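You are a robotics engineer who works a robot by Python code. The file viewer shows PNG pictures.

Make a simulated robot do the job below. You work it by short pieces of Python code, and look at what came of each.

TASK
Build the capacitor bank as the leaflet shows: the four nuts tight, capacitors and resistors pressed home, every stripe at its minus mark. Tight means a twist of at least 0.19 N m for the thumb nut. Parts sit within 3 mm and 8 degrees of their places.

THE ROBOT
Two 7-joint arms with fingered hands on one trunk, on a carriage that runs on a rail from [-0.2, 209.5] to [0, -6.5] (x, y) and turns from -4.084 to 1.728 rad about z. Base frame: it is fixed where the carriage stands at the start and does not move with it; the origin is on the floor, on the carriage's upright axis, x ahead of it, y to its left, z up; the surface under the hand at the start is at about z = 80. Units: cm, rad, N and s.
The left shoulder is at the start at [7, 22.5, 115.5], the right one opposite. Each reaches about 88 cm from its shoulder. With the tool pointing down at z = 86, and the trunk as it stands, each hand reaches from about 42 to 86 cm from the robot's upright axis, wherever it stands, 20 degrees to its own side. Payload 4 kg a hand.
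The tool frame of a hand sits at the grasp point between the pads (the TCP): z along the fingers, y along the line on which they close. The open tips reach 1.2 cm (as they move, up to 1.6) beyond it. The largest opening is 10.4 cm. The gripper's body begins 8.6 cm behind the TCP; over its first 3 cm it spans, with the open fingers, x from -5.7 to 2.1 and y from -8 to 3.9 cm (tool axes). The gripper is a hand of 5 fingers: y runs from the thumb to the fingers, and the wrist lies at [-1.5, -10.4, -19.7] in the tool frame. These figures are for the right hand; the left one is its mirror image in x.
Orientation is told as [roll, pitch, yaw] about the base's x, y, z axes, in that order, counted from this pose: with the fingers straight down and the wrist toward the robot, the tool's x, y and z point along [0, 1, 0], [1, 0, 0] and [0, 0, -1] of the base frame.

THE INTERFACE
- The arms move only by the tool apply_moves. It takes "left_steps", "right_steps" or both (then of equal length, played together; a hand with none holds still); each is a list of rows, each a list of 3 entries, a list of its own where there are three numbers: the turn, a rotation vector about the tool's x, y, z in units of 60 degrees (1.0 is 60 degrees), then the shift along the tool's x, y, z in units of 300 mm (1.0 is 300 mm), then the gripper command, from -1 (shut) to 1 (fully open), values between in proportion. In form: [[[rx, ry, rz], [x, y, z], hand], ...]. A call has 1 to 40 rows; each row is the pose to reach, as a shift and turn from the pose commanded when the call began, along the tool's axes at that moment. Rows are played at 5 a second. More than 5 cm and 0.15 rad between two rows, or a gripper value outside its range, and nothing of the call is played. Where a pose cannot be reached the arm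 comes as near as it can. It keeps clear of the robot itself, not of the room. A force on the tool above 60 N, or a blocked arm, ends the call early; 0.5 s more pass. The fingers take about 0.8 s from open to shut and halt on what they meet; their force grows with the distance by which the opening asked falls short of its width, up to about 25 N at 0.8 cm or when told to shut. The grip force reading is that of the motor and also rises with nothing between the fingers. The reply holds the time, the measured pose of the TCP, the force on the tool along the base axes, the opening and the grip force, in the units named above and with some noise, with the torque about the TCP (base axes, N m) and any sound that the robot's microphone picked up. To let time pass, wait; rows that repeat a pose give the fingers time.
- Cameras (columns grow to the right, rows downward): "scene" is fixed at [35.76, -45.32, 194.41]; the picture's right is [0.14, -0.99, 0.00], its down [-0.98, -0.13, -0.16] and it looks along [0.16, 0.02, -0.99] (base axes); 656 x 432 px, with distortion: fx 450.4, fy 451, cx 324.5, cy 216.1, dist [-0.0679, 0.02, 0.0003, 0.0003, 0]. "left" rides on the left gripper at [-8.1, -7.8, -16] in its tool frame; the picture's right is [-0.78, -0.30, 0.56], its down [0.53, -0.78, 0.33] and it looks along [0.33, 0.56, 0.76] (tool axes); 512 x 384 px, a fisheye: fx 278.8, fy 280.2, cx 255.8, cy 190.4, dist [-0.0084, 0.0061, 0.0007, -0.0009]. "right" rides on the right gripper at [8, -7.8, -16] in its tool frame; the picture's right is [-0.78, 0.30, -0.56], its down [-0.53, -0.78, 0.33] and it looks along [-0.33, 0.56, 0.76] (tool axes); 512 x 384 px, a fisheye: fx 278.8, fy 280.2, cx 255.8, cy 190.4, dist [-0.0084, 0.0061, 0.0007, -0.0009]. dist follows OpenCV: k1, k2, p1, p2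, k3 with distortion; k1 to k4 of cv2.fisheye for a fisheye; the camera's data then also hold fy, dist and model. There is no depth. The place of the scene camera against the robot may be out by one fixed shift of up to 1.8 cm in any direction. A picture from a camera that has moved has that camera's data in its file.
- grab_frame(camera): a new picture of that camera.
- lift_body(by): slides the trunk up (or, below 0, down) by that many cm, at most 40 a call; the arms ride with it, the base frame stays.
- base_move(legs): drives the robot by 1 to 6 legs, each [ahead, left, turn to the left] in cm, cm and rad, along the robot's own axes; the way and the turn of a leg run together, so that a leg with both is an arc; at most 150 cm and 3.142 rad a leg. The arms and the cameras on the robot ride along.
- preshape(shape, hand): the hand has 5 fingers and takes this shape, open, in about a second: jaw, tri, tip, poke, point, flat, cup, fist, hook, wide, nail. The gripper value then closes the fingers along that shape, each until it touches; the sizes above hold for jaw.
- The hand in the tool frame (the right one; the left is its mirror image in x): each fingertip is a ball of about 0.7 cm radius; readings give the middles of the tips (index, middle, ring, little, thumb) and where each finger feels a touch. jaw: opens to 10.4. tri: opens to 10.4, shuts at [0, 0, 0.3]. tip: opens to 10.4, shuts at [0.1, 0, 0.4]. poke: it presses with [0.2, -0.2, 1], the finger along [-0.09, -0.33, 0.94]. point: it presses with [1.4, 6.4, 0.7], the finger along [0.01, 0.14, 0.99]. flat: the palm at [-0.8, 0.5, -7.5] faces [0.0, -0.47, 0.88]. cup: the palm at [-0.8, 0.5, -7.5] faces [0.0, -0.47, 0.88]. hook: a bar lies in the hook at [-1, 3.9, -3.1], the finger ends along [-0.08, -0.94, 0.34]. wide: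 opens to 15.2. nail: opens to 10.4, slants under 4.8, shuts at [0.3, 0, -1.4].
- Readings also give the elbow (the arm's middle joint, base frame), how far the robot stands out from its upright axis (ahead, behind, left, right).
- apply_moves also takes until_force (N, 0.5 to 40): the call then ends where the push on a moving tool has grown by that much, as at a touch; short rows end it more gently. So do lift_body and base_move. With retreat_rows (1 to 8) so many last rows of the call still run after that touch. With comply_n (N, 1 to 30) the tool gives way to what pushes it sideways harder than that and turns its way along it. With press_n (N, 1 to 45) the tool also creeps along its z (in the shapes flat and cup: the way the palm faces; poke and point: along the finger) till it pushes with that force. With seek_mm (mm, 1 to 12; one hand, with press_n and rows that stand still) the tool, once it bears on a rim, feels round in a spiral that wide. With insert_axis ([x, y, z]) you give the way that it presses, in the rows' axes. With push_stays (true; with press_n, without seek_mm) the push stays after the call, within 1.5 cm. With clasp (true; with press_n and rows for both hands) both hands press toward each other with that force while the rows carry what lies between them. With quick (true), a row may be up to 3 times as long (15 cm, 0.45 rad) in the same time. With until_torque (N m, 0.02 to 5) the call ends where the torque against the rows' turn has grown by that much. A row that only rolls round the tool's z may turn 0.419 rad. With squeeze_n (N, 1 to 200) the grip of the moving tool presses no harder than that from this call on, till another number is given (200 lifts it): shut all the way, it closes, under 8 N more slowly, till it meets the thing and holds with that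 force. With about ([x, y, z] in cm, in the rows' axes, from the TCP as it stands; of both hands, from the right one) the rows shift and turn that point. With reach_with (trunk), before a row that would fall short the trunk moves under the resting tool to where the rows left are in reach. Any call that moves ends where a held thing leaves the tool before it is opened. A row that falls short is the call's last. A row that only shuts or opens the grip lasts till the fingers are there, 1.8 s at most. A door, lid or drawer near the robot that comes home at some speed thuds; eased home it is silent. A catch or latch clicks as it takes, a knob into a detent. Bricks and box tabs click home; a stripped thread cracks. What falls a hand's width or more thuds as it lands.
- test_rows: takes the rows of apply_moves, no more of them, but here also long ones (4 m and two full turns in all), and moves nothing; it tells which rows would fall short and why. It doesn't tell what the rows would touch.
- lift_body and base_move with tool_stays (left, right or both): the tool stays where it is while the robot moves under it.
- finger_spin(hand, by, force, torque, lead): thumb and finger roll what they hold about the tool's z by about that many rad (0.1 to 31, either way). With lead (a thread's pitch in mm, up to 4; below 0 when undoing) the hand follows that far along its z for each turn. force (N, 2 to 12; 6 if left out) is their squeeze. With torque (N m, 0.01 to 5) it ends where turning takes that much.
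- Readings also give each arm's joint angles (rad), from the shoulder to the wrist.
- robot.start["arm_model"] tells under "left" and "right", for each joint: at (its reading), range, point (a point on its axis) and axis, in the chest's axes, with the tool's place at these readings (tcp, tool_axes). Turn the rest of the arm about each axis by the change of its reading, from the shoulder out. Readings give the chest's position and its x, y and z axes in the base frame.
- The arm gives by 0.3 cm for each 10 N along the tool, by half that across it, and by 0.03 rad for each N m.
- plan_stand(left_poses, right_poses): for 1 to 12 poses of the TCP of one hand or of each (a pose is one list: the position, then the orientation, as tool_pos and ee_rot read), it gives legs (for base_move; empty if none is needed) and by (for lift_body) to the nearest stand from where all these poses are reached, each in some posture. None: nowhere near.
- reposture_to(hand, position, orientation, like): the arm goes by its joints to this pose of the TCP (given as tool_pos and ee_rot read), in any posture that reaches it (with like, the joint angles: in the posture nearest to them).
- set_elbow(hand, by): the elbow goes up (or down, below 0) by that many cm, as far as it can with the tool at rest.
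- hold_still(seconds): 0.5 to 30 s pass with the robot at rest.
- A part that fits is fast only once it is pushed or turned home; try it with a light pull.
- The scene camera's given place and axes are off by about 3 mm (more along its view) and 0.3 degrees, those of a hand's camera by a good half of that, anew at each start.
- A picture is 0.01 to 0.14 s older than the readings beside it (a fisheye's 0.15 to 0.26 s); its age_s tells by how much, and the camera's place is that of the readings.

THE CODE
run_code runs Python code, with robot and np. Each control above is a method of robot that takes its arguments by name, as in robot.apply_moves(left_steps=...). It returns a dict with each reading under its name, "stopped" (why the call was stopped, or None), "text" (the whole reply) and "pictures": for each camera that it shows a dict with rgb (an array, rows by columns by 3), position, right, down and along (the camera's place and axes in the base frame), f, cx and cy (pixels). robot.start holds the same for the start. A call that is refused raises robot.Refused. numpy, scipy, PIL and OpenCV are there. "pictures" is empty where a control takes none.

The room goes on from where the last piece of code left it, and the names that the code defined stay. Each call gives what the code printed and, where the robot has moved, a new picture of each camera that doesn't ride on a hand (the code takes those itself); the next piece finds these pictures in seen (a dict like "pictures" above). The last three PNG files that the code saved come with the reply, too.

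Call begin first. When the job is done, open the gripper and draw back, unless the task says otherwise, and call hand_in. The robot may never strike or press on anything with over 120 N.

Request:
begin()

```text
The code runs in /workdir/runs/start0.
time: 0.0
left_tool_pos: [62.28, -5.89, 112.64]
left_ee_rot: [0.0, 0.0, 0.0]
left_contact_force: [0.7, -1.0, 0.7]
left_torque: [0.01, -0.01, -0.05]
left_gripper_width: 10.34
left_finger_force: 0.1
left_shape: jaw
left_fingertips: [[-0.54, 5.8, 0.27], [1.12, 5.91, 0.39], [2.8, 6.01, -0.1], [4.3, 5.78, -1.87], [0.07, -5.9, 0.21]]
left_joint angles: [1.489, -0.045, -0.881, 1.302, 0.625, -1.88, 0.916]
left_elbow: [40.95, 19.53, 114.15]
right_tool_pos: [40.67, -49.39, 101.84]
right_ee_rot: [-0.001, 0.0, 0.002]
right_contact_force: [0.4, -0.2, 0.3]
right_torque: [0.0, -0.02, -0.03]
right_gripper_width: 10.36
right_finger_force: 0.0
right_shape: jaw
right_fingertips: [[0.61, 5.82, 0.26], [-1.07, 5.91, 0.46], [-2.71, 5.94, -0.03], [-4.26, 5.69, -1.9], [-0.11, -5.89, 0.21]]
right_joint angles: [0.014, 2.559, -0.724, 2.07, 0.244, 0.25, 2.011]
right_elbow: [8.14, -42.69, 143.24]
trunk travel left (down, up): [-65.0, 29.0]
robot x, y, heading: [0.42, -0.02, -0.002]
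stands out: [69.8, 22.8, 231.5, 56.2]
chest position: [-0.05, -0.04, 115.53]
chest axes: [[1.0, 0.0, 0.0], [0.0, 1.0, 0.0], [0.0, 0.0, 1.0]]
at 0 s; pictures: scene
```

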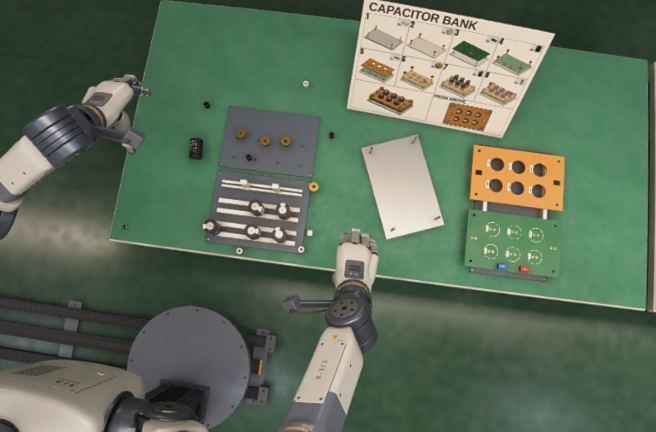

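```python
from PIL import Image
import cv2
print(robot.start.keys())
p=robot.start['pictures']['scene']
print({k:v for k,v in p.items() if k!='rgb'})
print(robot.start['arm_model'])
im=Image.fromarray(p['rgb'])
im.resize((1968,1296),Image.LANCZOS).save('a.png')
im.crop((335,0,565,145)).resize((1610,1015),Image.LANCZOS).save('b.png')
print([m for m in dir(robot) if not m.startswith('_')])
```

```text
dict_keys(['stopped', 'text', 'time', 'left_tool_pos', 'left_ee_rot', 'left_contact_force', 'left_torque', 'left_gripper_width', 'left_finger_force', 'left_shape', 'left_fingertips', 'left_joint angles', 'left_elbow', 'right_tool_pos', 'right_ee_rot', 'right_contact_force', 'right_torque', 'right_gripper_width', 'right_finger_force', 'right_shape', 'right_fingertips', 'right_joint angles', 'right_elbow', 'trunk travel left (down, up)', 'robot x, y, heading', 'stands out', 'chest position', 'chest axes', 'pictures', 'arm_model'])
{'position': array([ 35.76, -45.32, 194.41]), 'right': array([ 0.1361, -0.9907,  0.    ]), 'down': array([-0.978 , -0.1344, -0.1598]), 'along': array([ 0.1583,  0.0218, -0.9871]), 'f': 450.4, 'cx': 324.5, 'cy': 216.1, 'fy': 451.0, 'dist': array([-0.0679,  0.02  ,  0.0003,  0.0003,  0.    ]), 'model': 'radial', 'age_s': 0.111}
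{'left': {'at': [1.48946, -0.04573, -0.88174, 1.30184, 0.625, -1.88024, 0.91612], 'range': [[-1.15192, 2.96706], [-0.40143, 2.56563], [-2.56563, 2.56563], [0.03491, 2.51327], [-2.86234, 2.86234], [-2.00713, 2.00713], [-3.00197, 3.00197]], 'point': [[7.0, 15.5, 0.0], [7.0, 22.5, 0.0], [17.15, 22.03, -0.83], [40.88, 19.4, -1.49], [45.67, 11.99, 4.08], [51.77, -4.45, 16.96], [55.08, -4.45, 12.57]], 'axis': [[0.0, -1.0, 0.0], [0.0813, 0.0, 0.9967], [-0.9956, 0.0457, 0.0812], [-0.0917, -0.6351, -0.7669], [-0.2805, 0.7555, -0.5921], [-0.6334, -0.6092, -0.4772], [-0.6016, -0.0004, 0.7988]], 'slides': [False, False, False, False, False, False, False], 'tcp': [62.21, -5.94, -2.76], 'tool_axes': [[-0.0005, 1.0, 0.0], [1.0, 0.0005, -0.0003], [-0.0003, 0.0, -1.0]]}, 'right': {'at': [0.01361, 2.55935, -0.72518, 2.06961, 0.24522, 0.24923, 2.00975], 'range': [[-1.15192, 2.96706], [-0.40143, 2.56563], [-2.56563, 2.56563], [0.03491, 2.51327], [-2.86234, 2.86234], [-2.00713, 2.00713], [-3.00197, 3.00197]], 'point': [[7.0, -15.5, 0.0], [7.0, -22.5, 0.0], [6.88, -28.11, 8.52], [8.12, -42.31, 27.69], [15.65, -46.09, 21.53], [30.16, -50.95, 6.07], [33.47, -50.95, 1.68]], 'axis': [[0.0, -1.0, 0.0], [-0.9999, 0.0, -0.0137], [-0.0114, -0.5499, 0.8351], [0.6575, 0.6251, 0.4206], [0.667, -0.2234, -0.7107], [0.7229, 0.4249, 0.5449], [0.602, -0.0001, -0.7985]], 'slides': [False, False, False, False, False, False, False], 'tcp': [40.61, -49.45, -13.65], 'tool_axes': [[0.0002, 1.0, 0.0], [1.0, -0.0002, 0.0002], [0.0002, 0.0, -1.0]]}}
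['Refused', 'start']
at 0 s; pictures: a.png, b.png
```

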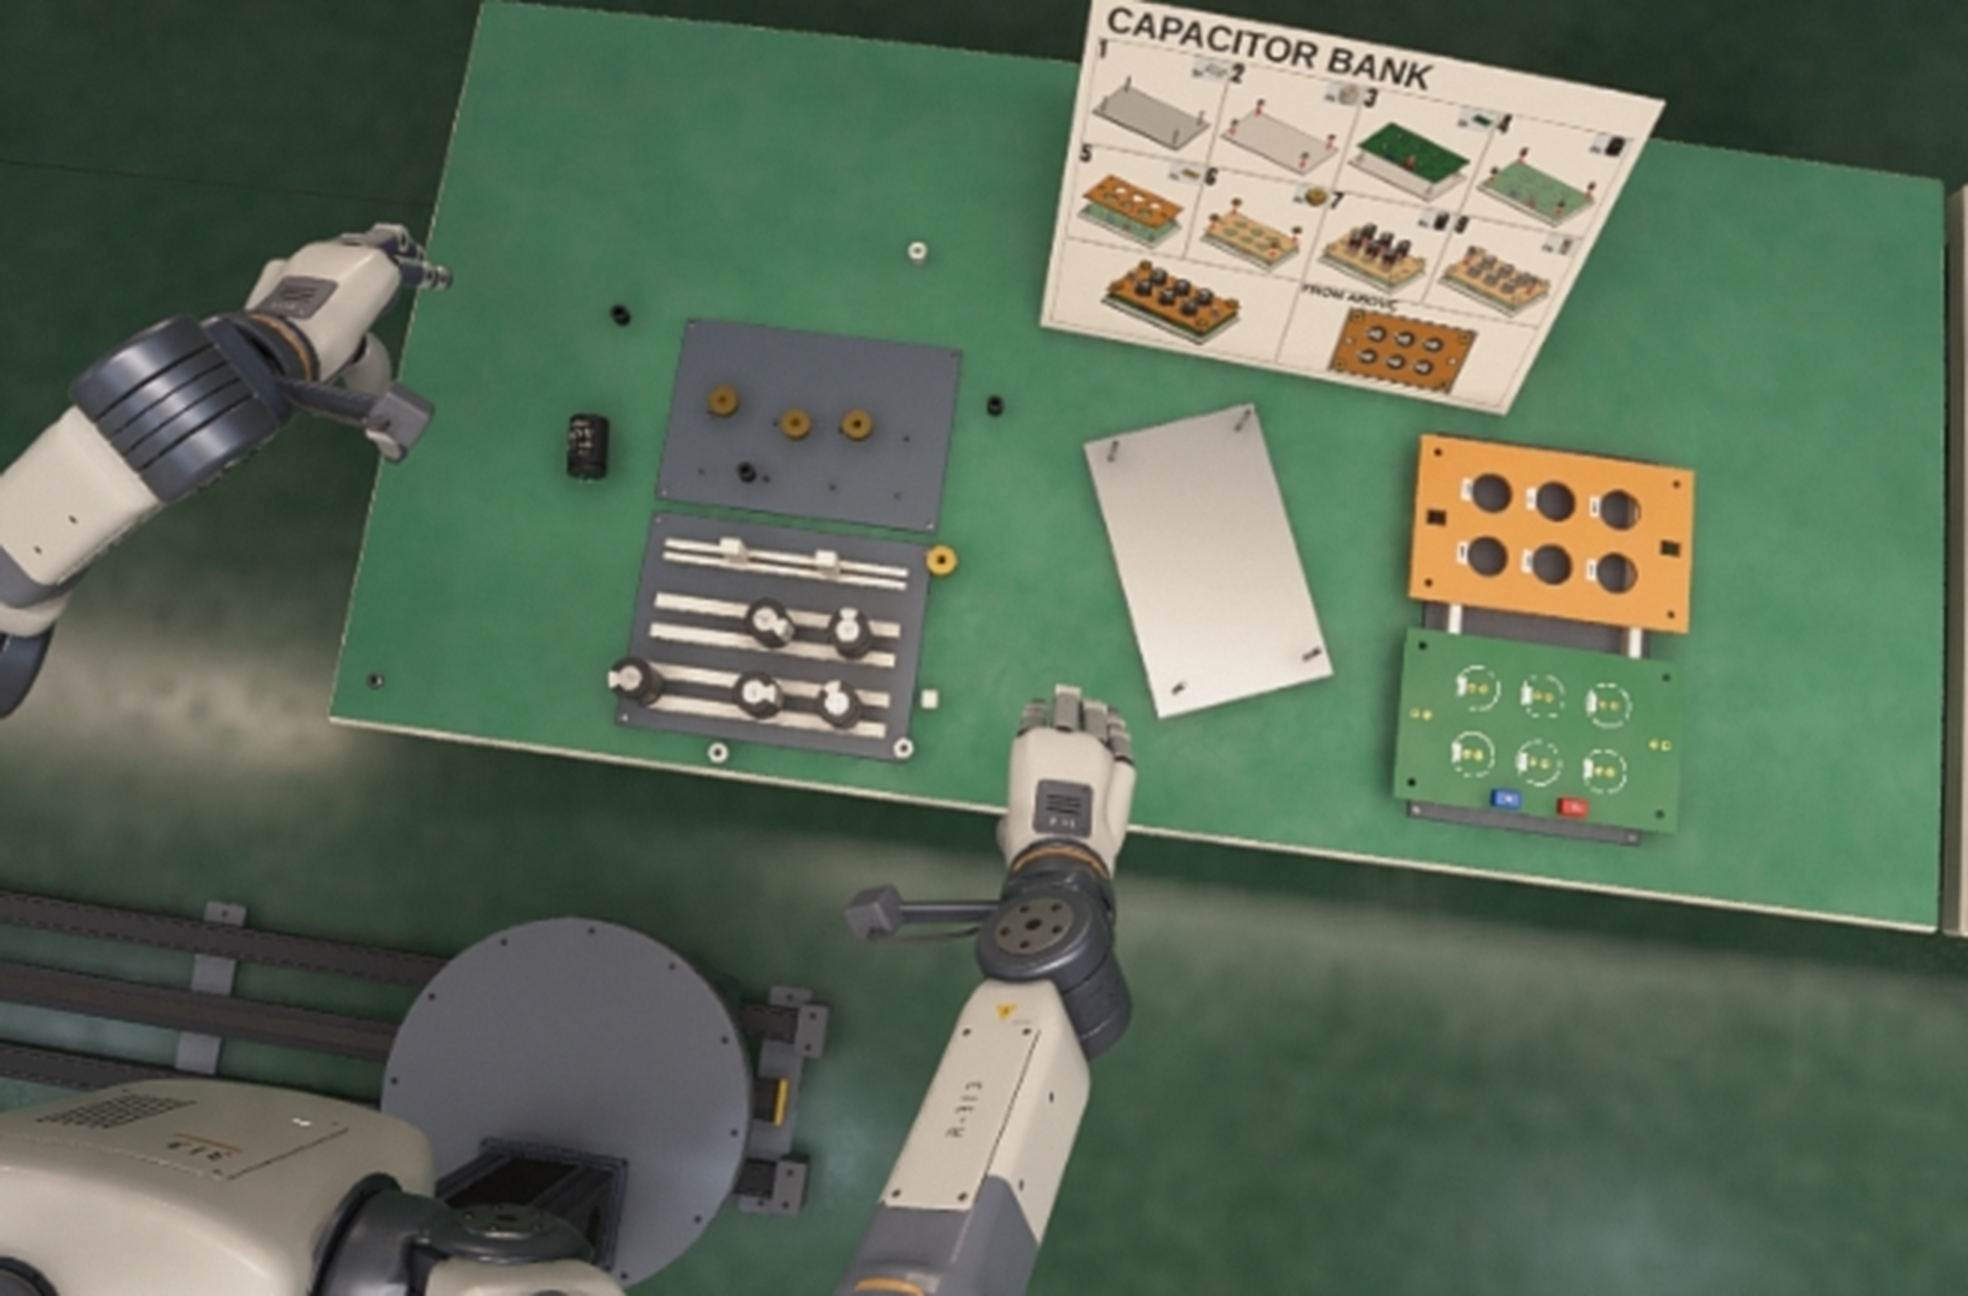

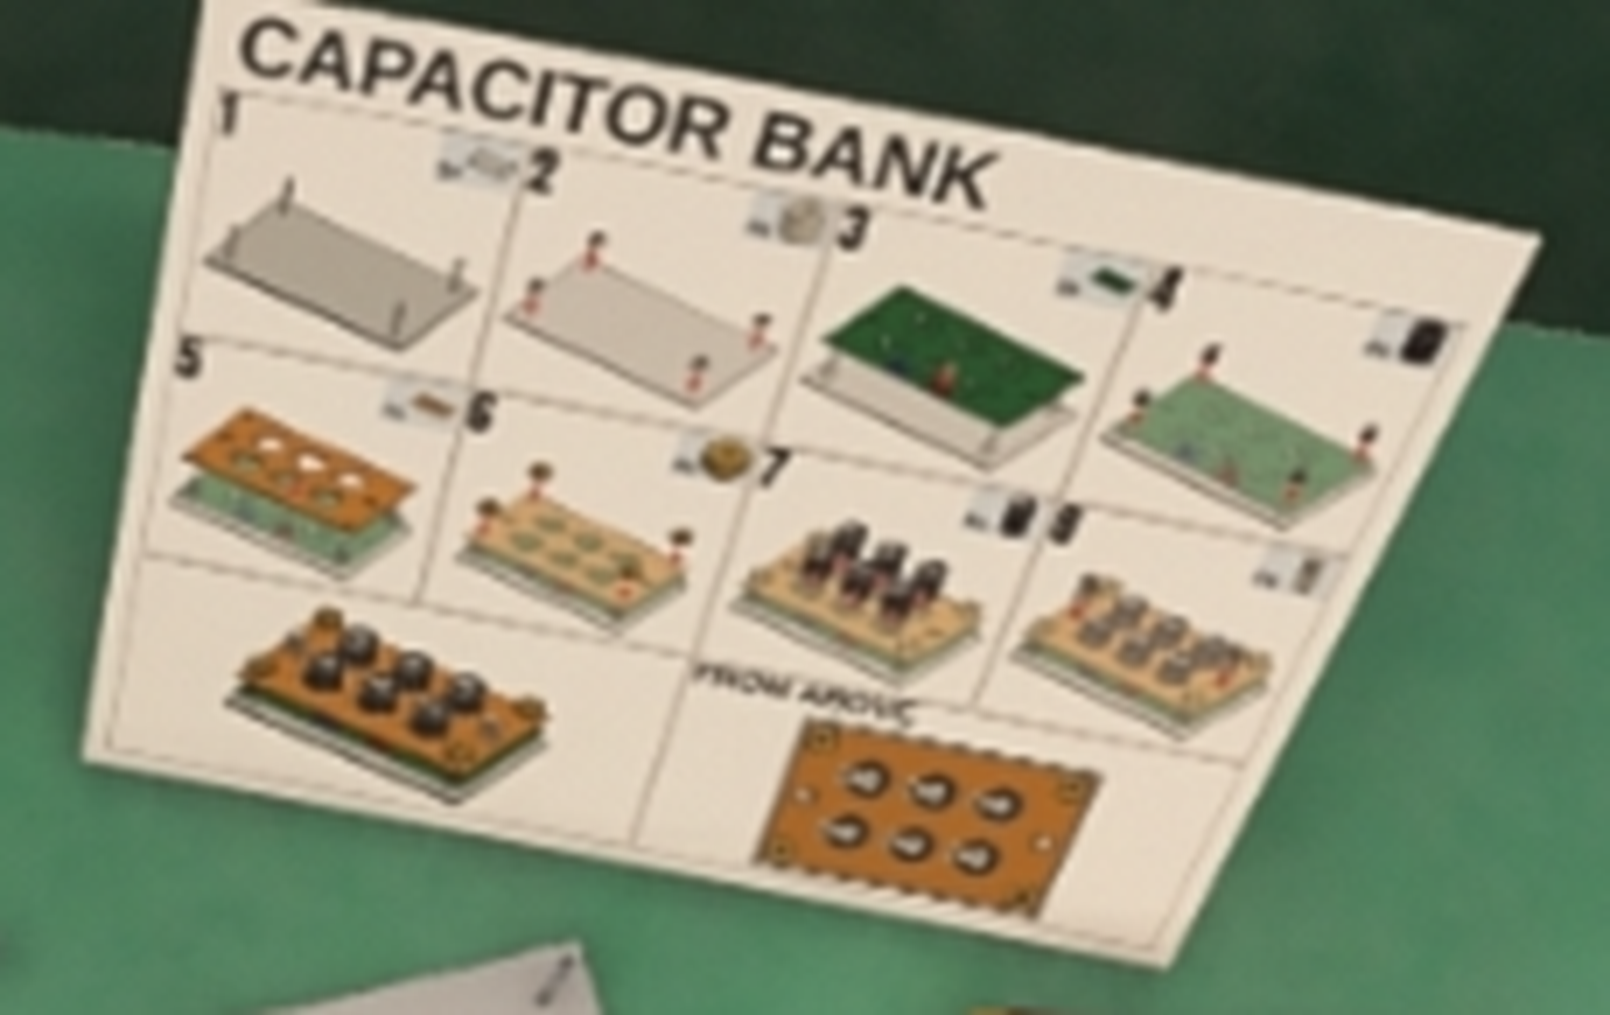

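```python
from scipy.spatial.transform import Rotation as Rot
import time, math
R0=np.array([[0,1,0],[1,0,0],[0,0,-1.]]).T
def rpy2R(r): return Rot.from_euler('xyz',r).as_matrix()@R0
def R2rpy(R): return Rot.from_matrix(R@R0.T).as_euler('xyz')
def pix2ray(p,uv):
    uv=np.array(uv,float).reshape(-1,1,2)
    K=np.array([[p['f'],0,p['cx']],[0,p['fy'],p['cy']],[0,0,1]])
    if p['model']=='radial':
        n=cv2.undistortPoints(uv,K,np.array(p['dist'])).reshape(-1,2)
    else:
        n=cv2.fisheye.undistortPoints(uv,K,np.array(p['dist'][:4]).reshape(4,1)).reshape(-1,2)
    d=n[:,:1]*p['right']+n[:,1:]*p['down']+p['along']
    return d/np.linalg.norm(d,axis=1,keepdims=True)
def pix2z(p,uv,z):
    d=pix2ray(p,uv); t=(z-p['position'][2])/d[:,2]
    r=p['position']+d*t[:,None]
    return r[0] if np.ndim(uv)==1 else r
def proj(p,X):
    X=np.array(X,float); one=X.ndim==1
    X=X.reshape(-1,3)-p['position']
    c=np.stack([X@p['right'],X@p['down'],X@p['along']],1)
    if p['model']=='radial':
        x=c[:,0]/c[:,2];y=c[:,1]/c[:,2];k1,k2,p1,p2,k3=p['dist']
        r2=x*x+y*y;g=1+k1*r2+k2*r2**2+k3*r2**3
        xd=x*g+2*p1*x*y+p2*(r2+2*x*x);yd=y*g+p1*(r2+2*y*y)+2*p2*x*y
    else:
        r=np.hypot(c[:,0],c[:,1])+1e-12;th=np.arctan2(r,c[:,2]);k=p['dist']
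        td=th*(1+k[0]*th**2+k[1]*th**4+k[2]*th**6+k[3]*th**8)
        xd=td*c[:,0]/r;yd=td*c[:,1]/r
    o=np.stack([p['f']*xd+p['cx'],p['fy']*yd+p['cy']],1)
    return o[0] if one else o
def grab(c):
    r=robot.grab_frame(camera=c)
    return r['pictures'][c] if 'pictures' in r else r
def show(p,name='a.png',s=3,box=None):
    im=Image.fromarray(p['rgb'] if isinstance(p,dict) else p)
    if box: im=im.crop(box)
    im.resize((int(im.width*s),int(im.height*s)),Image.LANCZOS).save(name)
r=robot.grab_frame(camera='left')
print(r.keys()); print(r['text'])
pl=r['pictures']['left'];pr=grab('right')
print({k:v for k,v in pr.items() if k!='rgb'})
show(pl,'a.png',2);show(pr,'b.png',2)
S=robot.start['pictures']['scene']
pts={'plateTL':(1085,443),'plateTR':(1254,404),'plateBR':(1333,673),'plateBL':(1160,717),'leafBL':(1041,326),'leafBR':(1507,414),'tableBL':(330,717),'tableBR':(1937,930),'tableTL':(482,2),'tableTR':(1943,180),
'w1':(917,251),'w2':(717,752),'w3':(903,748),'w4':(929,699),'k1':(620,315),'k2':(994,405),'k3':(746,472),'k4':(375,681),'nut4':(941,560),'capL':(587,446),'orTL':(1422,435),'orBR':(1688,633),'grTL':(1408,628),'grBR':(1675,831)}
for k,v in pts.items(): print(k,pix2z(S,(np.array(v)+.5)/3-.5,80).round(1))
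```

```text
dict_keys(['stopped', 'text', 'taken', 'pictures'])
taken
{'position': array([ 32.84, -41.44, 117.83]), 'right': array([ 0.2954, -0.7757,  0.5576]), 'down': array([-0.7766, -0.535 , -0.3327]), 'along': array([ 0.5564, -0.3347, -0.7604]), 'f': 278.8, 'cx': 255.8, 'cy': 190.4, 'fy': 280.2, 'dist': array([-0.0084,  0.0061,  0.0007, -0.0009]), 'model': 'fisheye', 'age_s': 0.217}
plateTL [ 73.7 -49.9  80. ]
plateTR [ 79.3 -64.4  80. ]
plateBR [ 56.3 -73.6  80. ]
plateBL [ 50.5 -59.2  80. ]
leafBL [ 84.  -44.7  80. ]
leafBR [ 81.7 -87.   80. ]
tableBL [40.7 11.6 80. ]
tableBR [  41.2 -127.8   80. ]
tableTL [109.6  12.3  80. ]
tableTR [ 111.1 -127.4   80. ]
w1 [ 89.6 -32.7  80. ]
w2 [ 42.4 -22.3  80. ]
w3 [ 44.9 -37.9  80. ]
w4 [ 49.3 -39.5  80. ]
k1 [80. -7. 80.]
k2 [ 76.  -41.5  80. ]
k3 [ 67.  -20.7  80. ]
k4 [44.3  8.3 80. ]
nut4 [ 61.5 -38.8  80. ]
capL [67.5 -6.3 80. ]
orTL [ 78.6 -79.6  80. ]
orBR [  64.  -104.4   80. ]
grTL [ 61.1 -79.7  80. ]
grBR [  46.7 -104.2   80. ]
at 0 s; pictures: a.png, b.png
```

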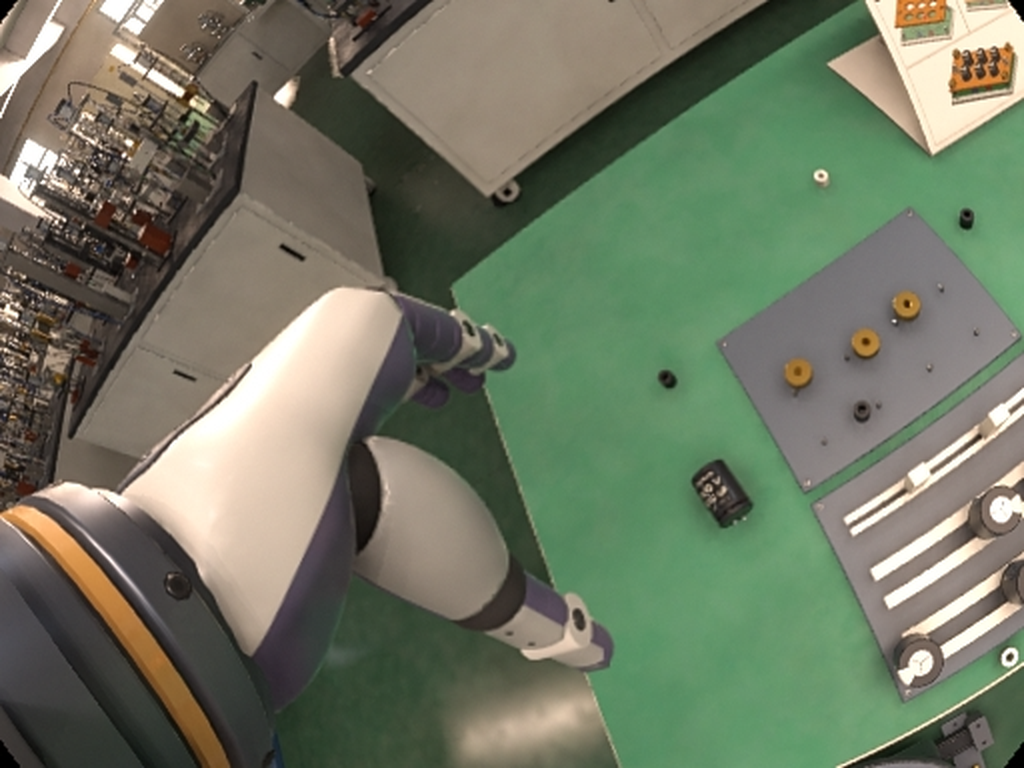

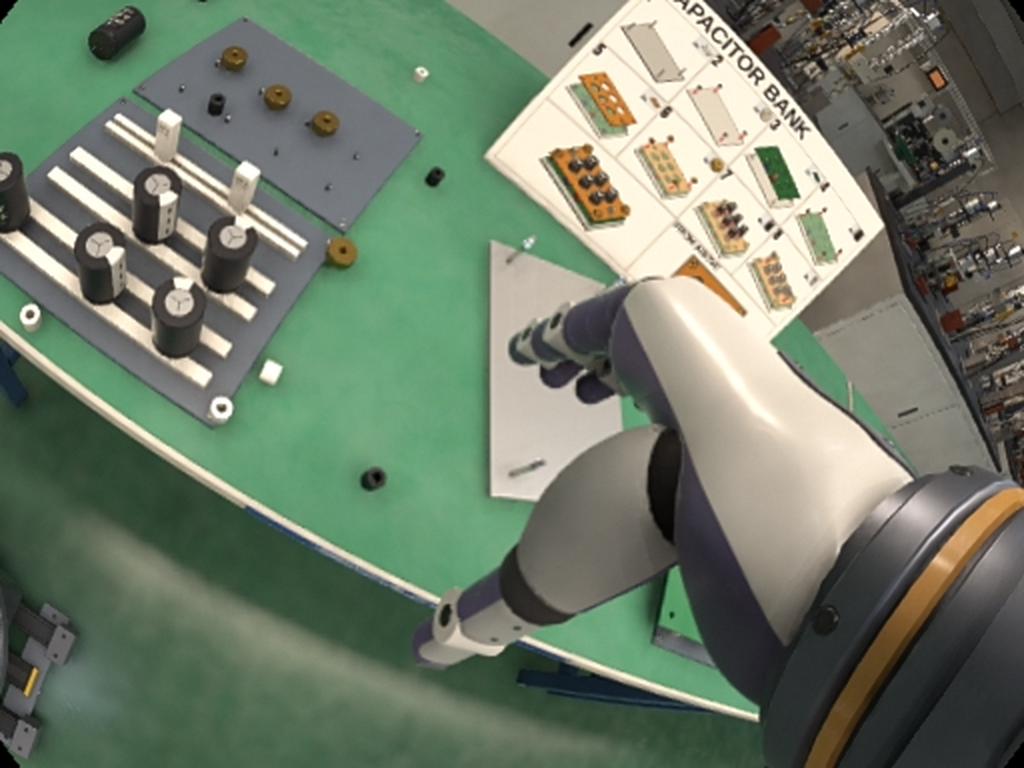

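```python
ST=dict(robot.start)
GR={'left':1.0,'right':1.0}
def upd(r):
    for k,v in r.items():
        if k not in('pictures',): ST[k]=v
    return r
def pose(h): return np.array(ST[h+'_tool_pos'],float), rpy2R(ST[h+'_ee_rot'])
AM=robot.start['arm_model']
def fk(h,q):
    m=AM[h];R=np.eye(3);t=np.zeros(3);pts=[];axs=[]
    for i in range(7):
        a=np.array(m['axis'][i]);a=a/np.linalg.norm(a);p=np.array(m['point'][i])
        pts.append(R@p+t);axs.append(R@a)
        Ri=Rot.from_rotvec(a*(q[i]-m['at'][i])).as_matrix()
        t=t+R@(p-Ri@p);R=R@Ri
    return R@np.array(m['tcp'])+t, R@np.array(m['tool_axes']).T, np.array(pts),np.array(axs)
print(fk('right',AM['right']['at'])[:2])
for nm,ps in {'farstud':[77,-63,84,0,0,-0.6],'green':[54,-92,84,0,0,-1.0],'green_near':[54,-80,84,0,0,-1.0],'orange':[71,-92,84,0,0,-.9],'orange_near':[71,-80,84,0,0,-.8],'w1':[89.6,-32.7,81,0,0,-.3],'w2':[42,-22,81,0,0,0]}.items():
    try:
        r=robot.plan_stand(right_poses=[ps]); print(nm,r['text'])
    except Exception as e: print(nm,e)
```

```text
(array([ 40.61, -49.45, -13.65]), array([[ 2.e-04,  1.e+00,  2.e-04],
       [ 1.e+00, -2.e-04,  0.e+00],
       [ 0.e+00,  2.e-04, -1.e+00]]))
farstud legs: [[0.01, -6.5, 0.0], [0.0, 0.0, 0.524]]
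by: -10.0
green legs: None
by: None
green_near legs: [[0.01, -6.5, 0.0], [0.0, 0.0, 0.262]]
by: -10.0
orange legs: None
by: None
orange_near legs: None
by: None
w1 legs: [[0.01, -6.5, 0.0], [0.0, 0.0, 1.047]]
by: -10.0
w2 legs: []
by: 0.0
at 0 s; pictures: scene
```

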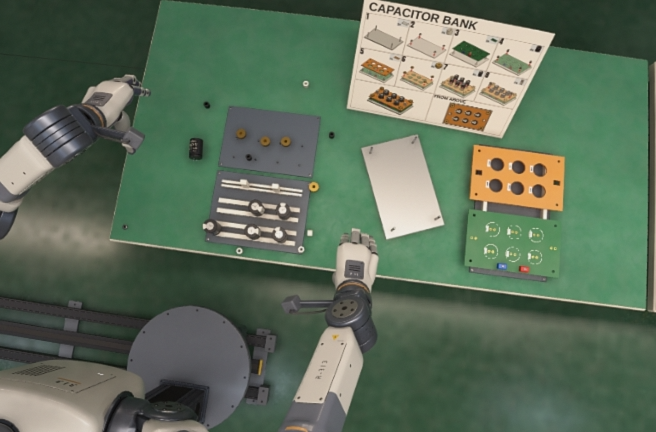

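```python
def tri(obs):
    A=np.zeros((3,3));b=np.zeros(3);rs=[]
    for p,uv in obs:
        d=pix2ray(p,uv)[0];M=np.eye(3)-np.outer(d,d);A+=M;b+=M@p['position'];rs.append((M,p['position']))
    X=np.linalg.solve(A,b)
    return X,[round(float(np.linalg.norm(M@(X-o))),2) for M,o in rs]
def u(x,y,s): return ((x+.5)/s-.5,(y+.5)/s-.5)
print(tri([(S,u(1085,443,3)),(pr,u(490,240,2))]))
print(tri([(S,u(1160,717,3)),(pr,u(491,496,2))]))
print(tri([(S,u(917,251,3)),(pr,u(421,72,2)),(pl,u(820,176,2))]))
print(tri([(pr,u(421,72,2)),(pl,u(820,176,2))]))
print(tri([(S,u(1041,326,3)),(pr,u(485,156,2)),(pl,u(933,154,2))]))
print(tri([(pr,u(485,156,2)),(pl,u(933,154,2))]))
print(tri([(S,u(1665,101,3)),(pr,u(884,226,2))]))
print(tri([(S,u(1507,414,3)),(pr,u(770,342,2))]))
im=Image.fromarray(S['rgb'])
im.crop((440,130,600,290)).resize((1280,1280),Image.LANCZOS).save('a.png')
```

```text
(array([ 73.69342104, -50.21984485,  79.6636757 ]), [0.28, 0.28])
(array([ 50.10433807, -59.50249974,  80.29360014]), [0.45, 0.45])
(array([ 88.6104114 , -33.30987311,  81.08649351]), [0.67, 0.3, 0.46])
(array([ 88.20498195, -33.55824476,  81.16261655]), [0.15, 0.15])
(array([ 83.00824011, -45.14000859,  80.95184174]), [0.66, 0.32, 0.42])
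(array([ 82.61668035, -45.31545981,  80.99490462]), [0.11, 0.11])
(array([ 96.36358018, -87.95198659, 106.40031078]), [0.47, 0.47])
(array([ 77.86111333, -82.63036781,  90.64598252]), [0.7, 0.7])
at 0 s; pictures: a.png
```

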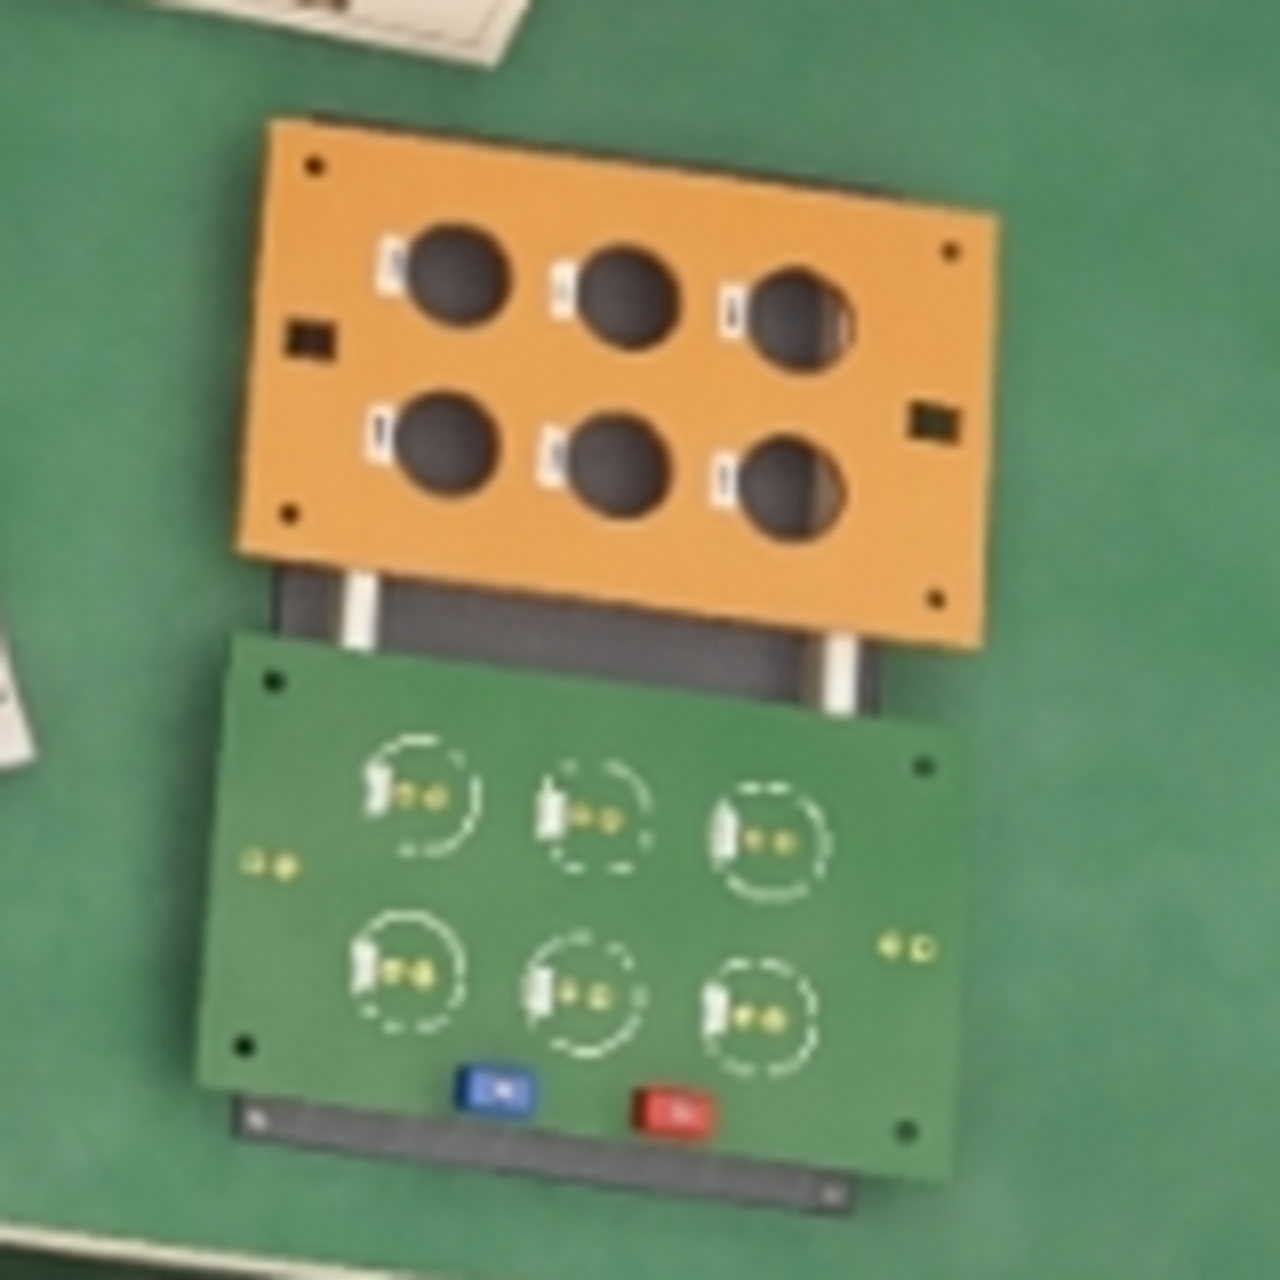

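```python
def brief(r,h=None):
    s='t=%.1f stop=%s '%(r.get('time',-1),r.get('stopped'))
    for k in ([h] if h else ['left','right']):
        s+='| %s %s %s F%s T%s w%.2f g%.1f '%(k[0],r[k+'_tool_pos'],r[k+'_ee_rot'],r[k+'_contact_force'],r[k+'_torque'],r[k+'_gripper_width'],r[k+'_finger_force'])
    known=set(robot.start.keys())
    ex={k:v for k,v in r.items() if k not in known}
    print(s,ex if ex else '')
def mkrows(h,way,step=4.0,astep=0.13,start=None):
    """way: list of (pos,R,grip or None[,nmin])"""
    p0,Ra=start if start is not None else pose(h)
    rows=[];pc,Rc,gc=p0,Ra,GR[h]
    for w in way:
        p=pc if w[0] is None else np.array(w[0],float);R=Rc if w[1] is None else w[1];g=gc if len(w)<3 or w[2] is None else w[2]
        rv=Rot.from_matrix(Rc.T@R).as_rotvec()
        n=max(1,int(np.ceil(np.linalg.norm(p-pc)/step-1e-9)),int(np.ceil(np.linalg.norm(rv)/astep-1e-9)),w[3] if len(w)>3 else 1)
        for i in range(1,n+1):
            s=i/n;pi=pc+(p-pc)*s;Ri=Rc@Rot.from_rotvec(rv*s).as_matrix()
            rows.append([(Rot.from_matrix(Ra.T@Ri).as_rotvec()/(np.pi/3)).tolist(),(Ra.T@(pi-p0)/30).tolist(),float(gc+(g-gc)*s)])
        pc,Rc,gc=p,R,g
    return rows
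def play(h,rows,quiet=False,**kw):
    r=upd(robot.apply_moves(**{h+'_steps':rows},**kw));GR[h]=rows[-1][2]
    if not quiet or r['stopped']: brief(r,h)
    return r
def go(h,pos=None,R=None,g=None,step=4.0,astep=0.13,n=1,quiet=False,**kw):
    if R is not None and np.shape(R)==(3,): R=rpy2R(R)
    for it in range(4):
        rows=mkrows(h,[(pos,R,g,n)],step,astep)
        if len(rows)<=40: return play(h,rows,quiet,**kw)
        r=play(h,rows[:40],True,**kw)
        if r['stopped']: return r
def test(h,way):
    way=[(w[0],rpy2R(w[1]) if w[1] is not None and np.shape(w[1])==(3,) else w[1]) for w in way]
    rows=mkrows(h,way,8,0.3)
    r=robot.test_rows(**{h+'_steps':rows});return r
def base(y=None,hd=None,**kw):
    x0,y0,h0=ST['robot x, y, heading'];legs=[]
    if y is not None:
        dy=y-y0;legs.append([dy*np.sin(h0),dy*np.cos(h0),0])
    if hd is not None: legs.append([0,0,hd-h0])
    r=upd(robot.base_move(legs=legs,**kw));brief(r);print(r['robot x, y, heading'],r['chest position']);return r
r=base(y=-6.5)
print(r['text'])
```

```text
t=1.6 stop=None | l [62.1, -12.07, 112.73] [-0.002, 0.0, 0.001] F[0.2, -0.4, -1.2] T[-0.02, 0.02, 0.0] w10.34 g0.0 | r [40.68, -55.64, 101.96] [-0.003, 0.0, 0.002] F[0.1, 0.7, -0.1] T[-0.03, 0.0, -0.03] w10.36 g0.0  
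[0.15, -6.37, -0.001] [-0.08, -6.25, 115.53]
time: 1.6
left_tool_pos: [62.1, -12.07, 112.73]
left_ee_rot: [-0.002, 0.0, 0.001]
left_contact_force: [0.2, -0.4, -1.2]
left_torque: [-0.02, 0.02, 0.0]
left_gripper_width: 10.34
left_finger_force: 0.0
left_shape: jaw
left_fingertips: [[-0.54, 5.8, 0.27], [1.12, 5.91, 0.39], [2.8, 6.01, -0.1], [4.3, 5.78, -1.87], [0.07, -5.9, 0.21]]
left_joint angles: [1.489, -0.045, -0.881, 1.302, 0.625, -1.88, 0.916]
left_elbow: [40.96, 13.27, 114.19]
right_tool_pos: [40.68, -55.64, 101.96]
right_ee_rot: [-0.003, 0.0, 0.002]
right_contact_force: [0.1, 0.7, -0.1]
right_torque: [-0.03, 0.0, -0.03]
right_gripper_width: 10.36
right_finger_force: 0.0
right_shape: jaw
right_fingertips: [[0.61, 5.82, 0.26], [-1.07, 5.91, 0.46], [-2.71, 5.94, -0.03], [-4.26, 5.69, -1.9], [-0.11, -5.89, 0.21]]
right_joint angles: [0.014, 2.559, -0.724, 2.07, 0.244, 0.25, 2.009]
right_elbow: [8.02, -48.86, 143.09]
trunk travel left (down, up): [-65.0, 29.0]
robot x, y, heading: [0.15, -6.37, -0.001]
stands out: [69.8, 22.8, 237.9, 56.1]
chest position: [-0.08, -6.25, 115.53]
chest axes: [[1.0, 0.0003, 0.0], [-0.0003, 1.0, -0.0015], [0.0, 0.0015, 1.0]]
at 2 s; pictures: scene
```

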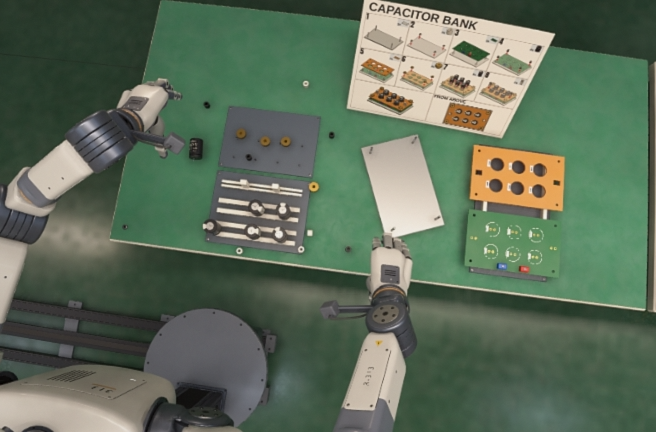

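```python
def Rz(a): return Rot.from_rotvec([0,0,a]).as_matrix()
def ori(yaw,tilt=0,roll=0):
    # tilt>0: fingers lean outward (toward tool +y); roll about tool y
    return Rz(yaw)@Rot.from_rotvec([0,-tilt,0]).as_matrix()@Rot.from_rotvec([roll,0,0]).as_matrix()@R0
r=test('right',[([60,-66,101],ori(-0.8,0.35))]);print(r['text'])
```

```text
every row is in reach
right fingertips at the last pose, as now bent (base frame): [[64.2, -69.8, 102.6], [63.1, -71.0, 102.5], [61.8, -72.1, 102.9], [60.1, -72.6, 104.6], [56.1, -62.2, 98.7]]
at 2 s; pictures: scene
```

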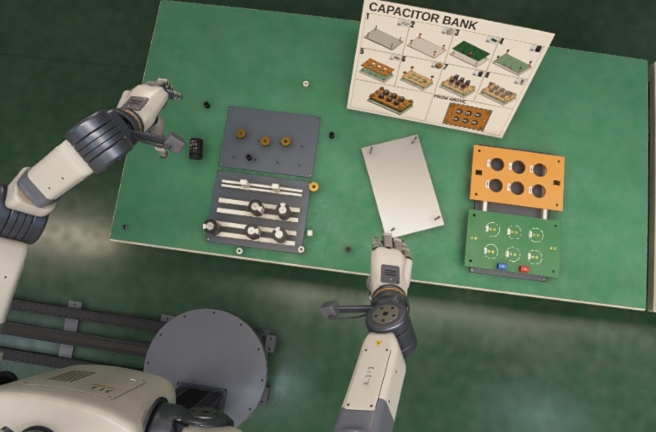

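```python
r=go('right',[64,-69,102],ori(-0.8,0.5))
print(ST['right_joint angles'],ST['right_elbow'],ST['chest position'])
p=grab('right');show(p,'a.png',3)
V={'leaf1':p}
```

```text
t=4.3 stop=None | r [63.98, -69.13, 101.81] [0.003, -0.5, -0.806] F[-0.2, 0.1, -0.1] T[0.0, 0.0, 0.0] w10.37 g0.0  {"right joints allow a turn about the tool's z of": [1.571, -2.094]}
[-0.703, 2.334, -0.002, 1.484, 0.682, -0.653, 2.087] [24.09, -53.28, 132.23] [-0.1, -6.36, 115.49]
at 4 s; pictures: scene, a.png
```

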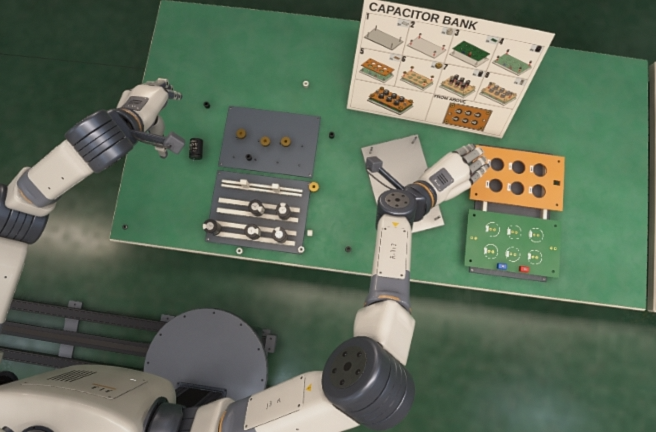

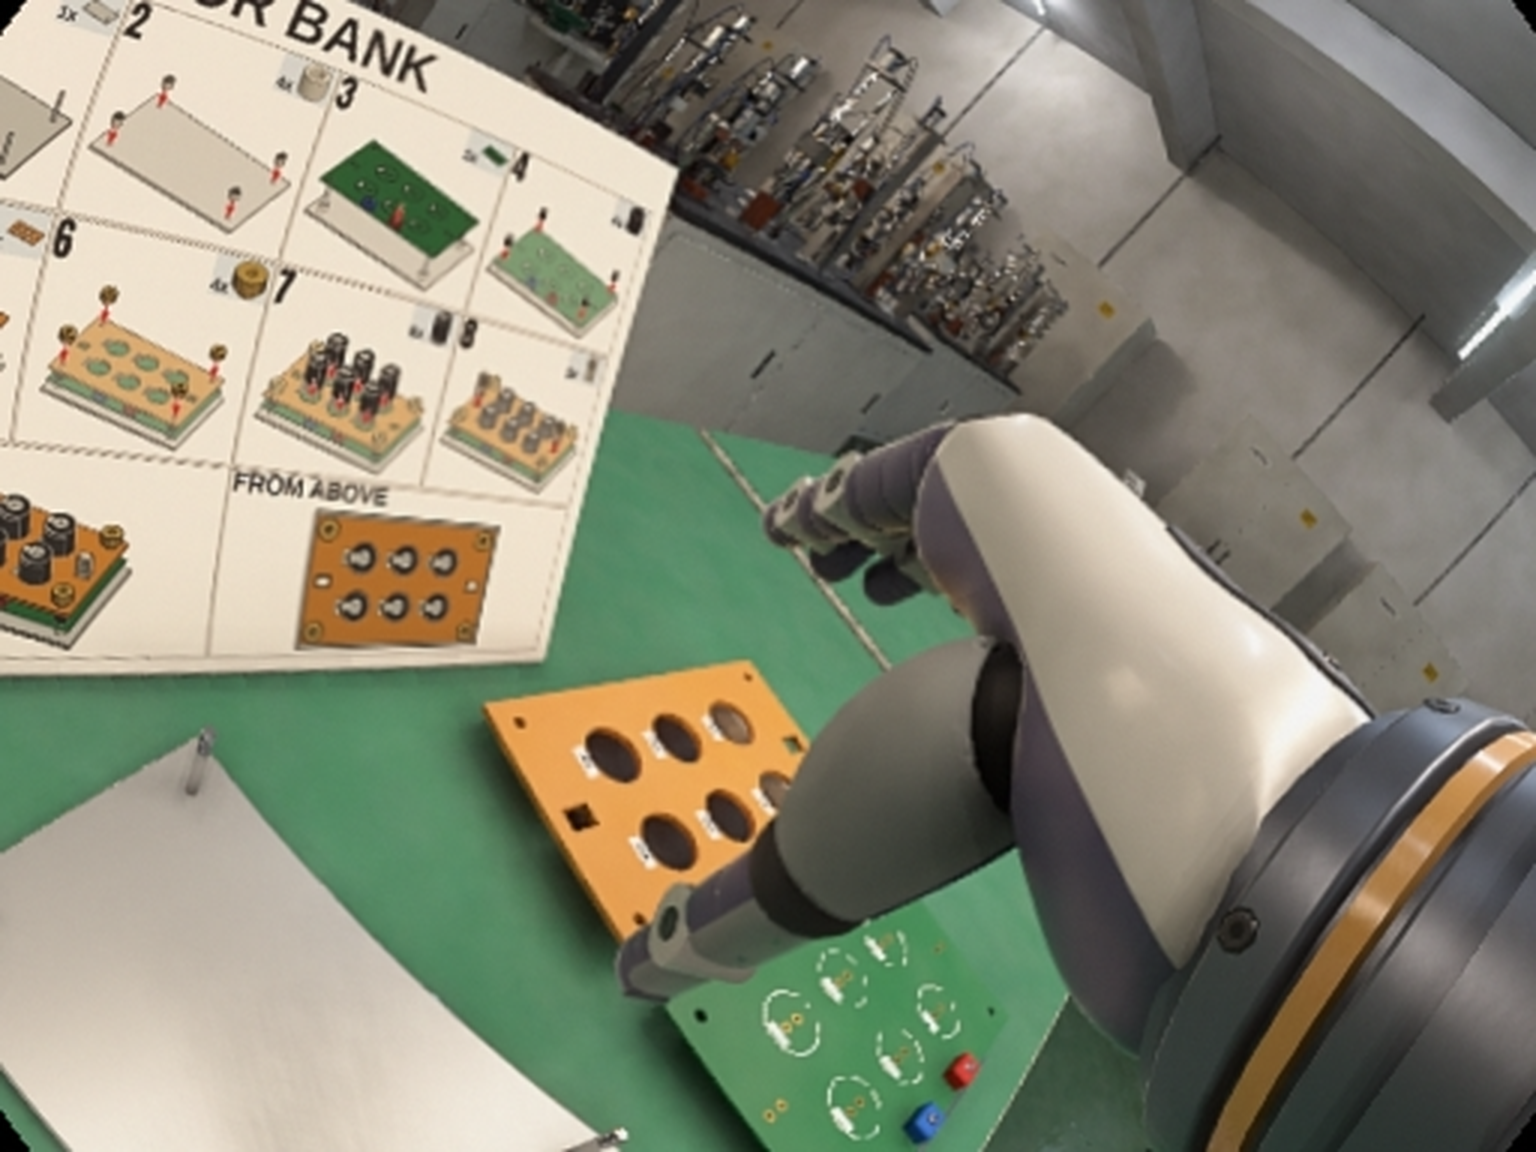

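```python
r=go('right',[74,-58,98],ori(-0.6,0.6))
V['leaf2']=grab('right')
r=go('right',[74,-72,98],ori(-0.6,0.7))
V['leaf3']=grab('right')
def rect(p,O,ex,ey,w,h,s):
    # picture of the plane O+ex*a+ey*b, s px/cm
    a,b=np.meshgrid((np.arange(int(w*s))+.5)/s,(np.arange(int(h*s))+.5)/s)
    X=np.array(O)+a[...,None]*np.array(ex)+b[...,None]*np.array(ey)
    uv=proj(p,X.reshape(-1,3)).reshape(a.shape+(2,)).astype(np.float32)
    return cv2.remap(p['rgb'],uv[...,0],uv[...,1],cv2.INTER_CUBIC)
BL=np.array([82.7,-45.3,80.8]);BR=np.array([81.0,-87.2,80.8]);TR=np.array([96.0,-88,106.4])
ex=(BR-BL)/np.linalg.norm(BR-BL);ey=(BR-TR)/np.linalg.norm(BR-TR)
Image.fromarray(rect(V['leaf2'],BL-ey*30,ex,ey,42,30,40)).save('a.png')
Image.fromarray(rect(V['leaf3'],BL-ey*30,ex,ey,42,30,40)).save('b.png')
```

```text
t=5.7 stop=None | r [74.12, -57.95, 98.02] [0.001, -0.603, -0.598] F[-0.2, -0.7, -0.7] T[0.01, -0.01, 0.02] w10.37 g0.1  {"right joints allow a turn about the tool's z of": [0.524, -1.571]}
t=7.1 stop=None | r [74.03, -71.77, 98.01] [0.002, -0.697, -0.6] F[0.2, 0.3, -1.0] T[-0.02, -0.03, -0.01] w10.37 g0.0  {"right joints allow a turn about the tool's z of": [0.0, -0.349]}
at 7 s; pictures: scene, a.png, b.png
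```

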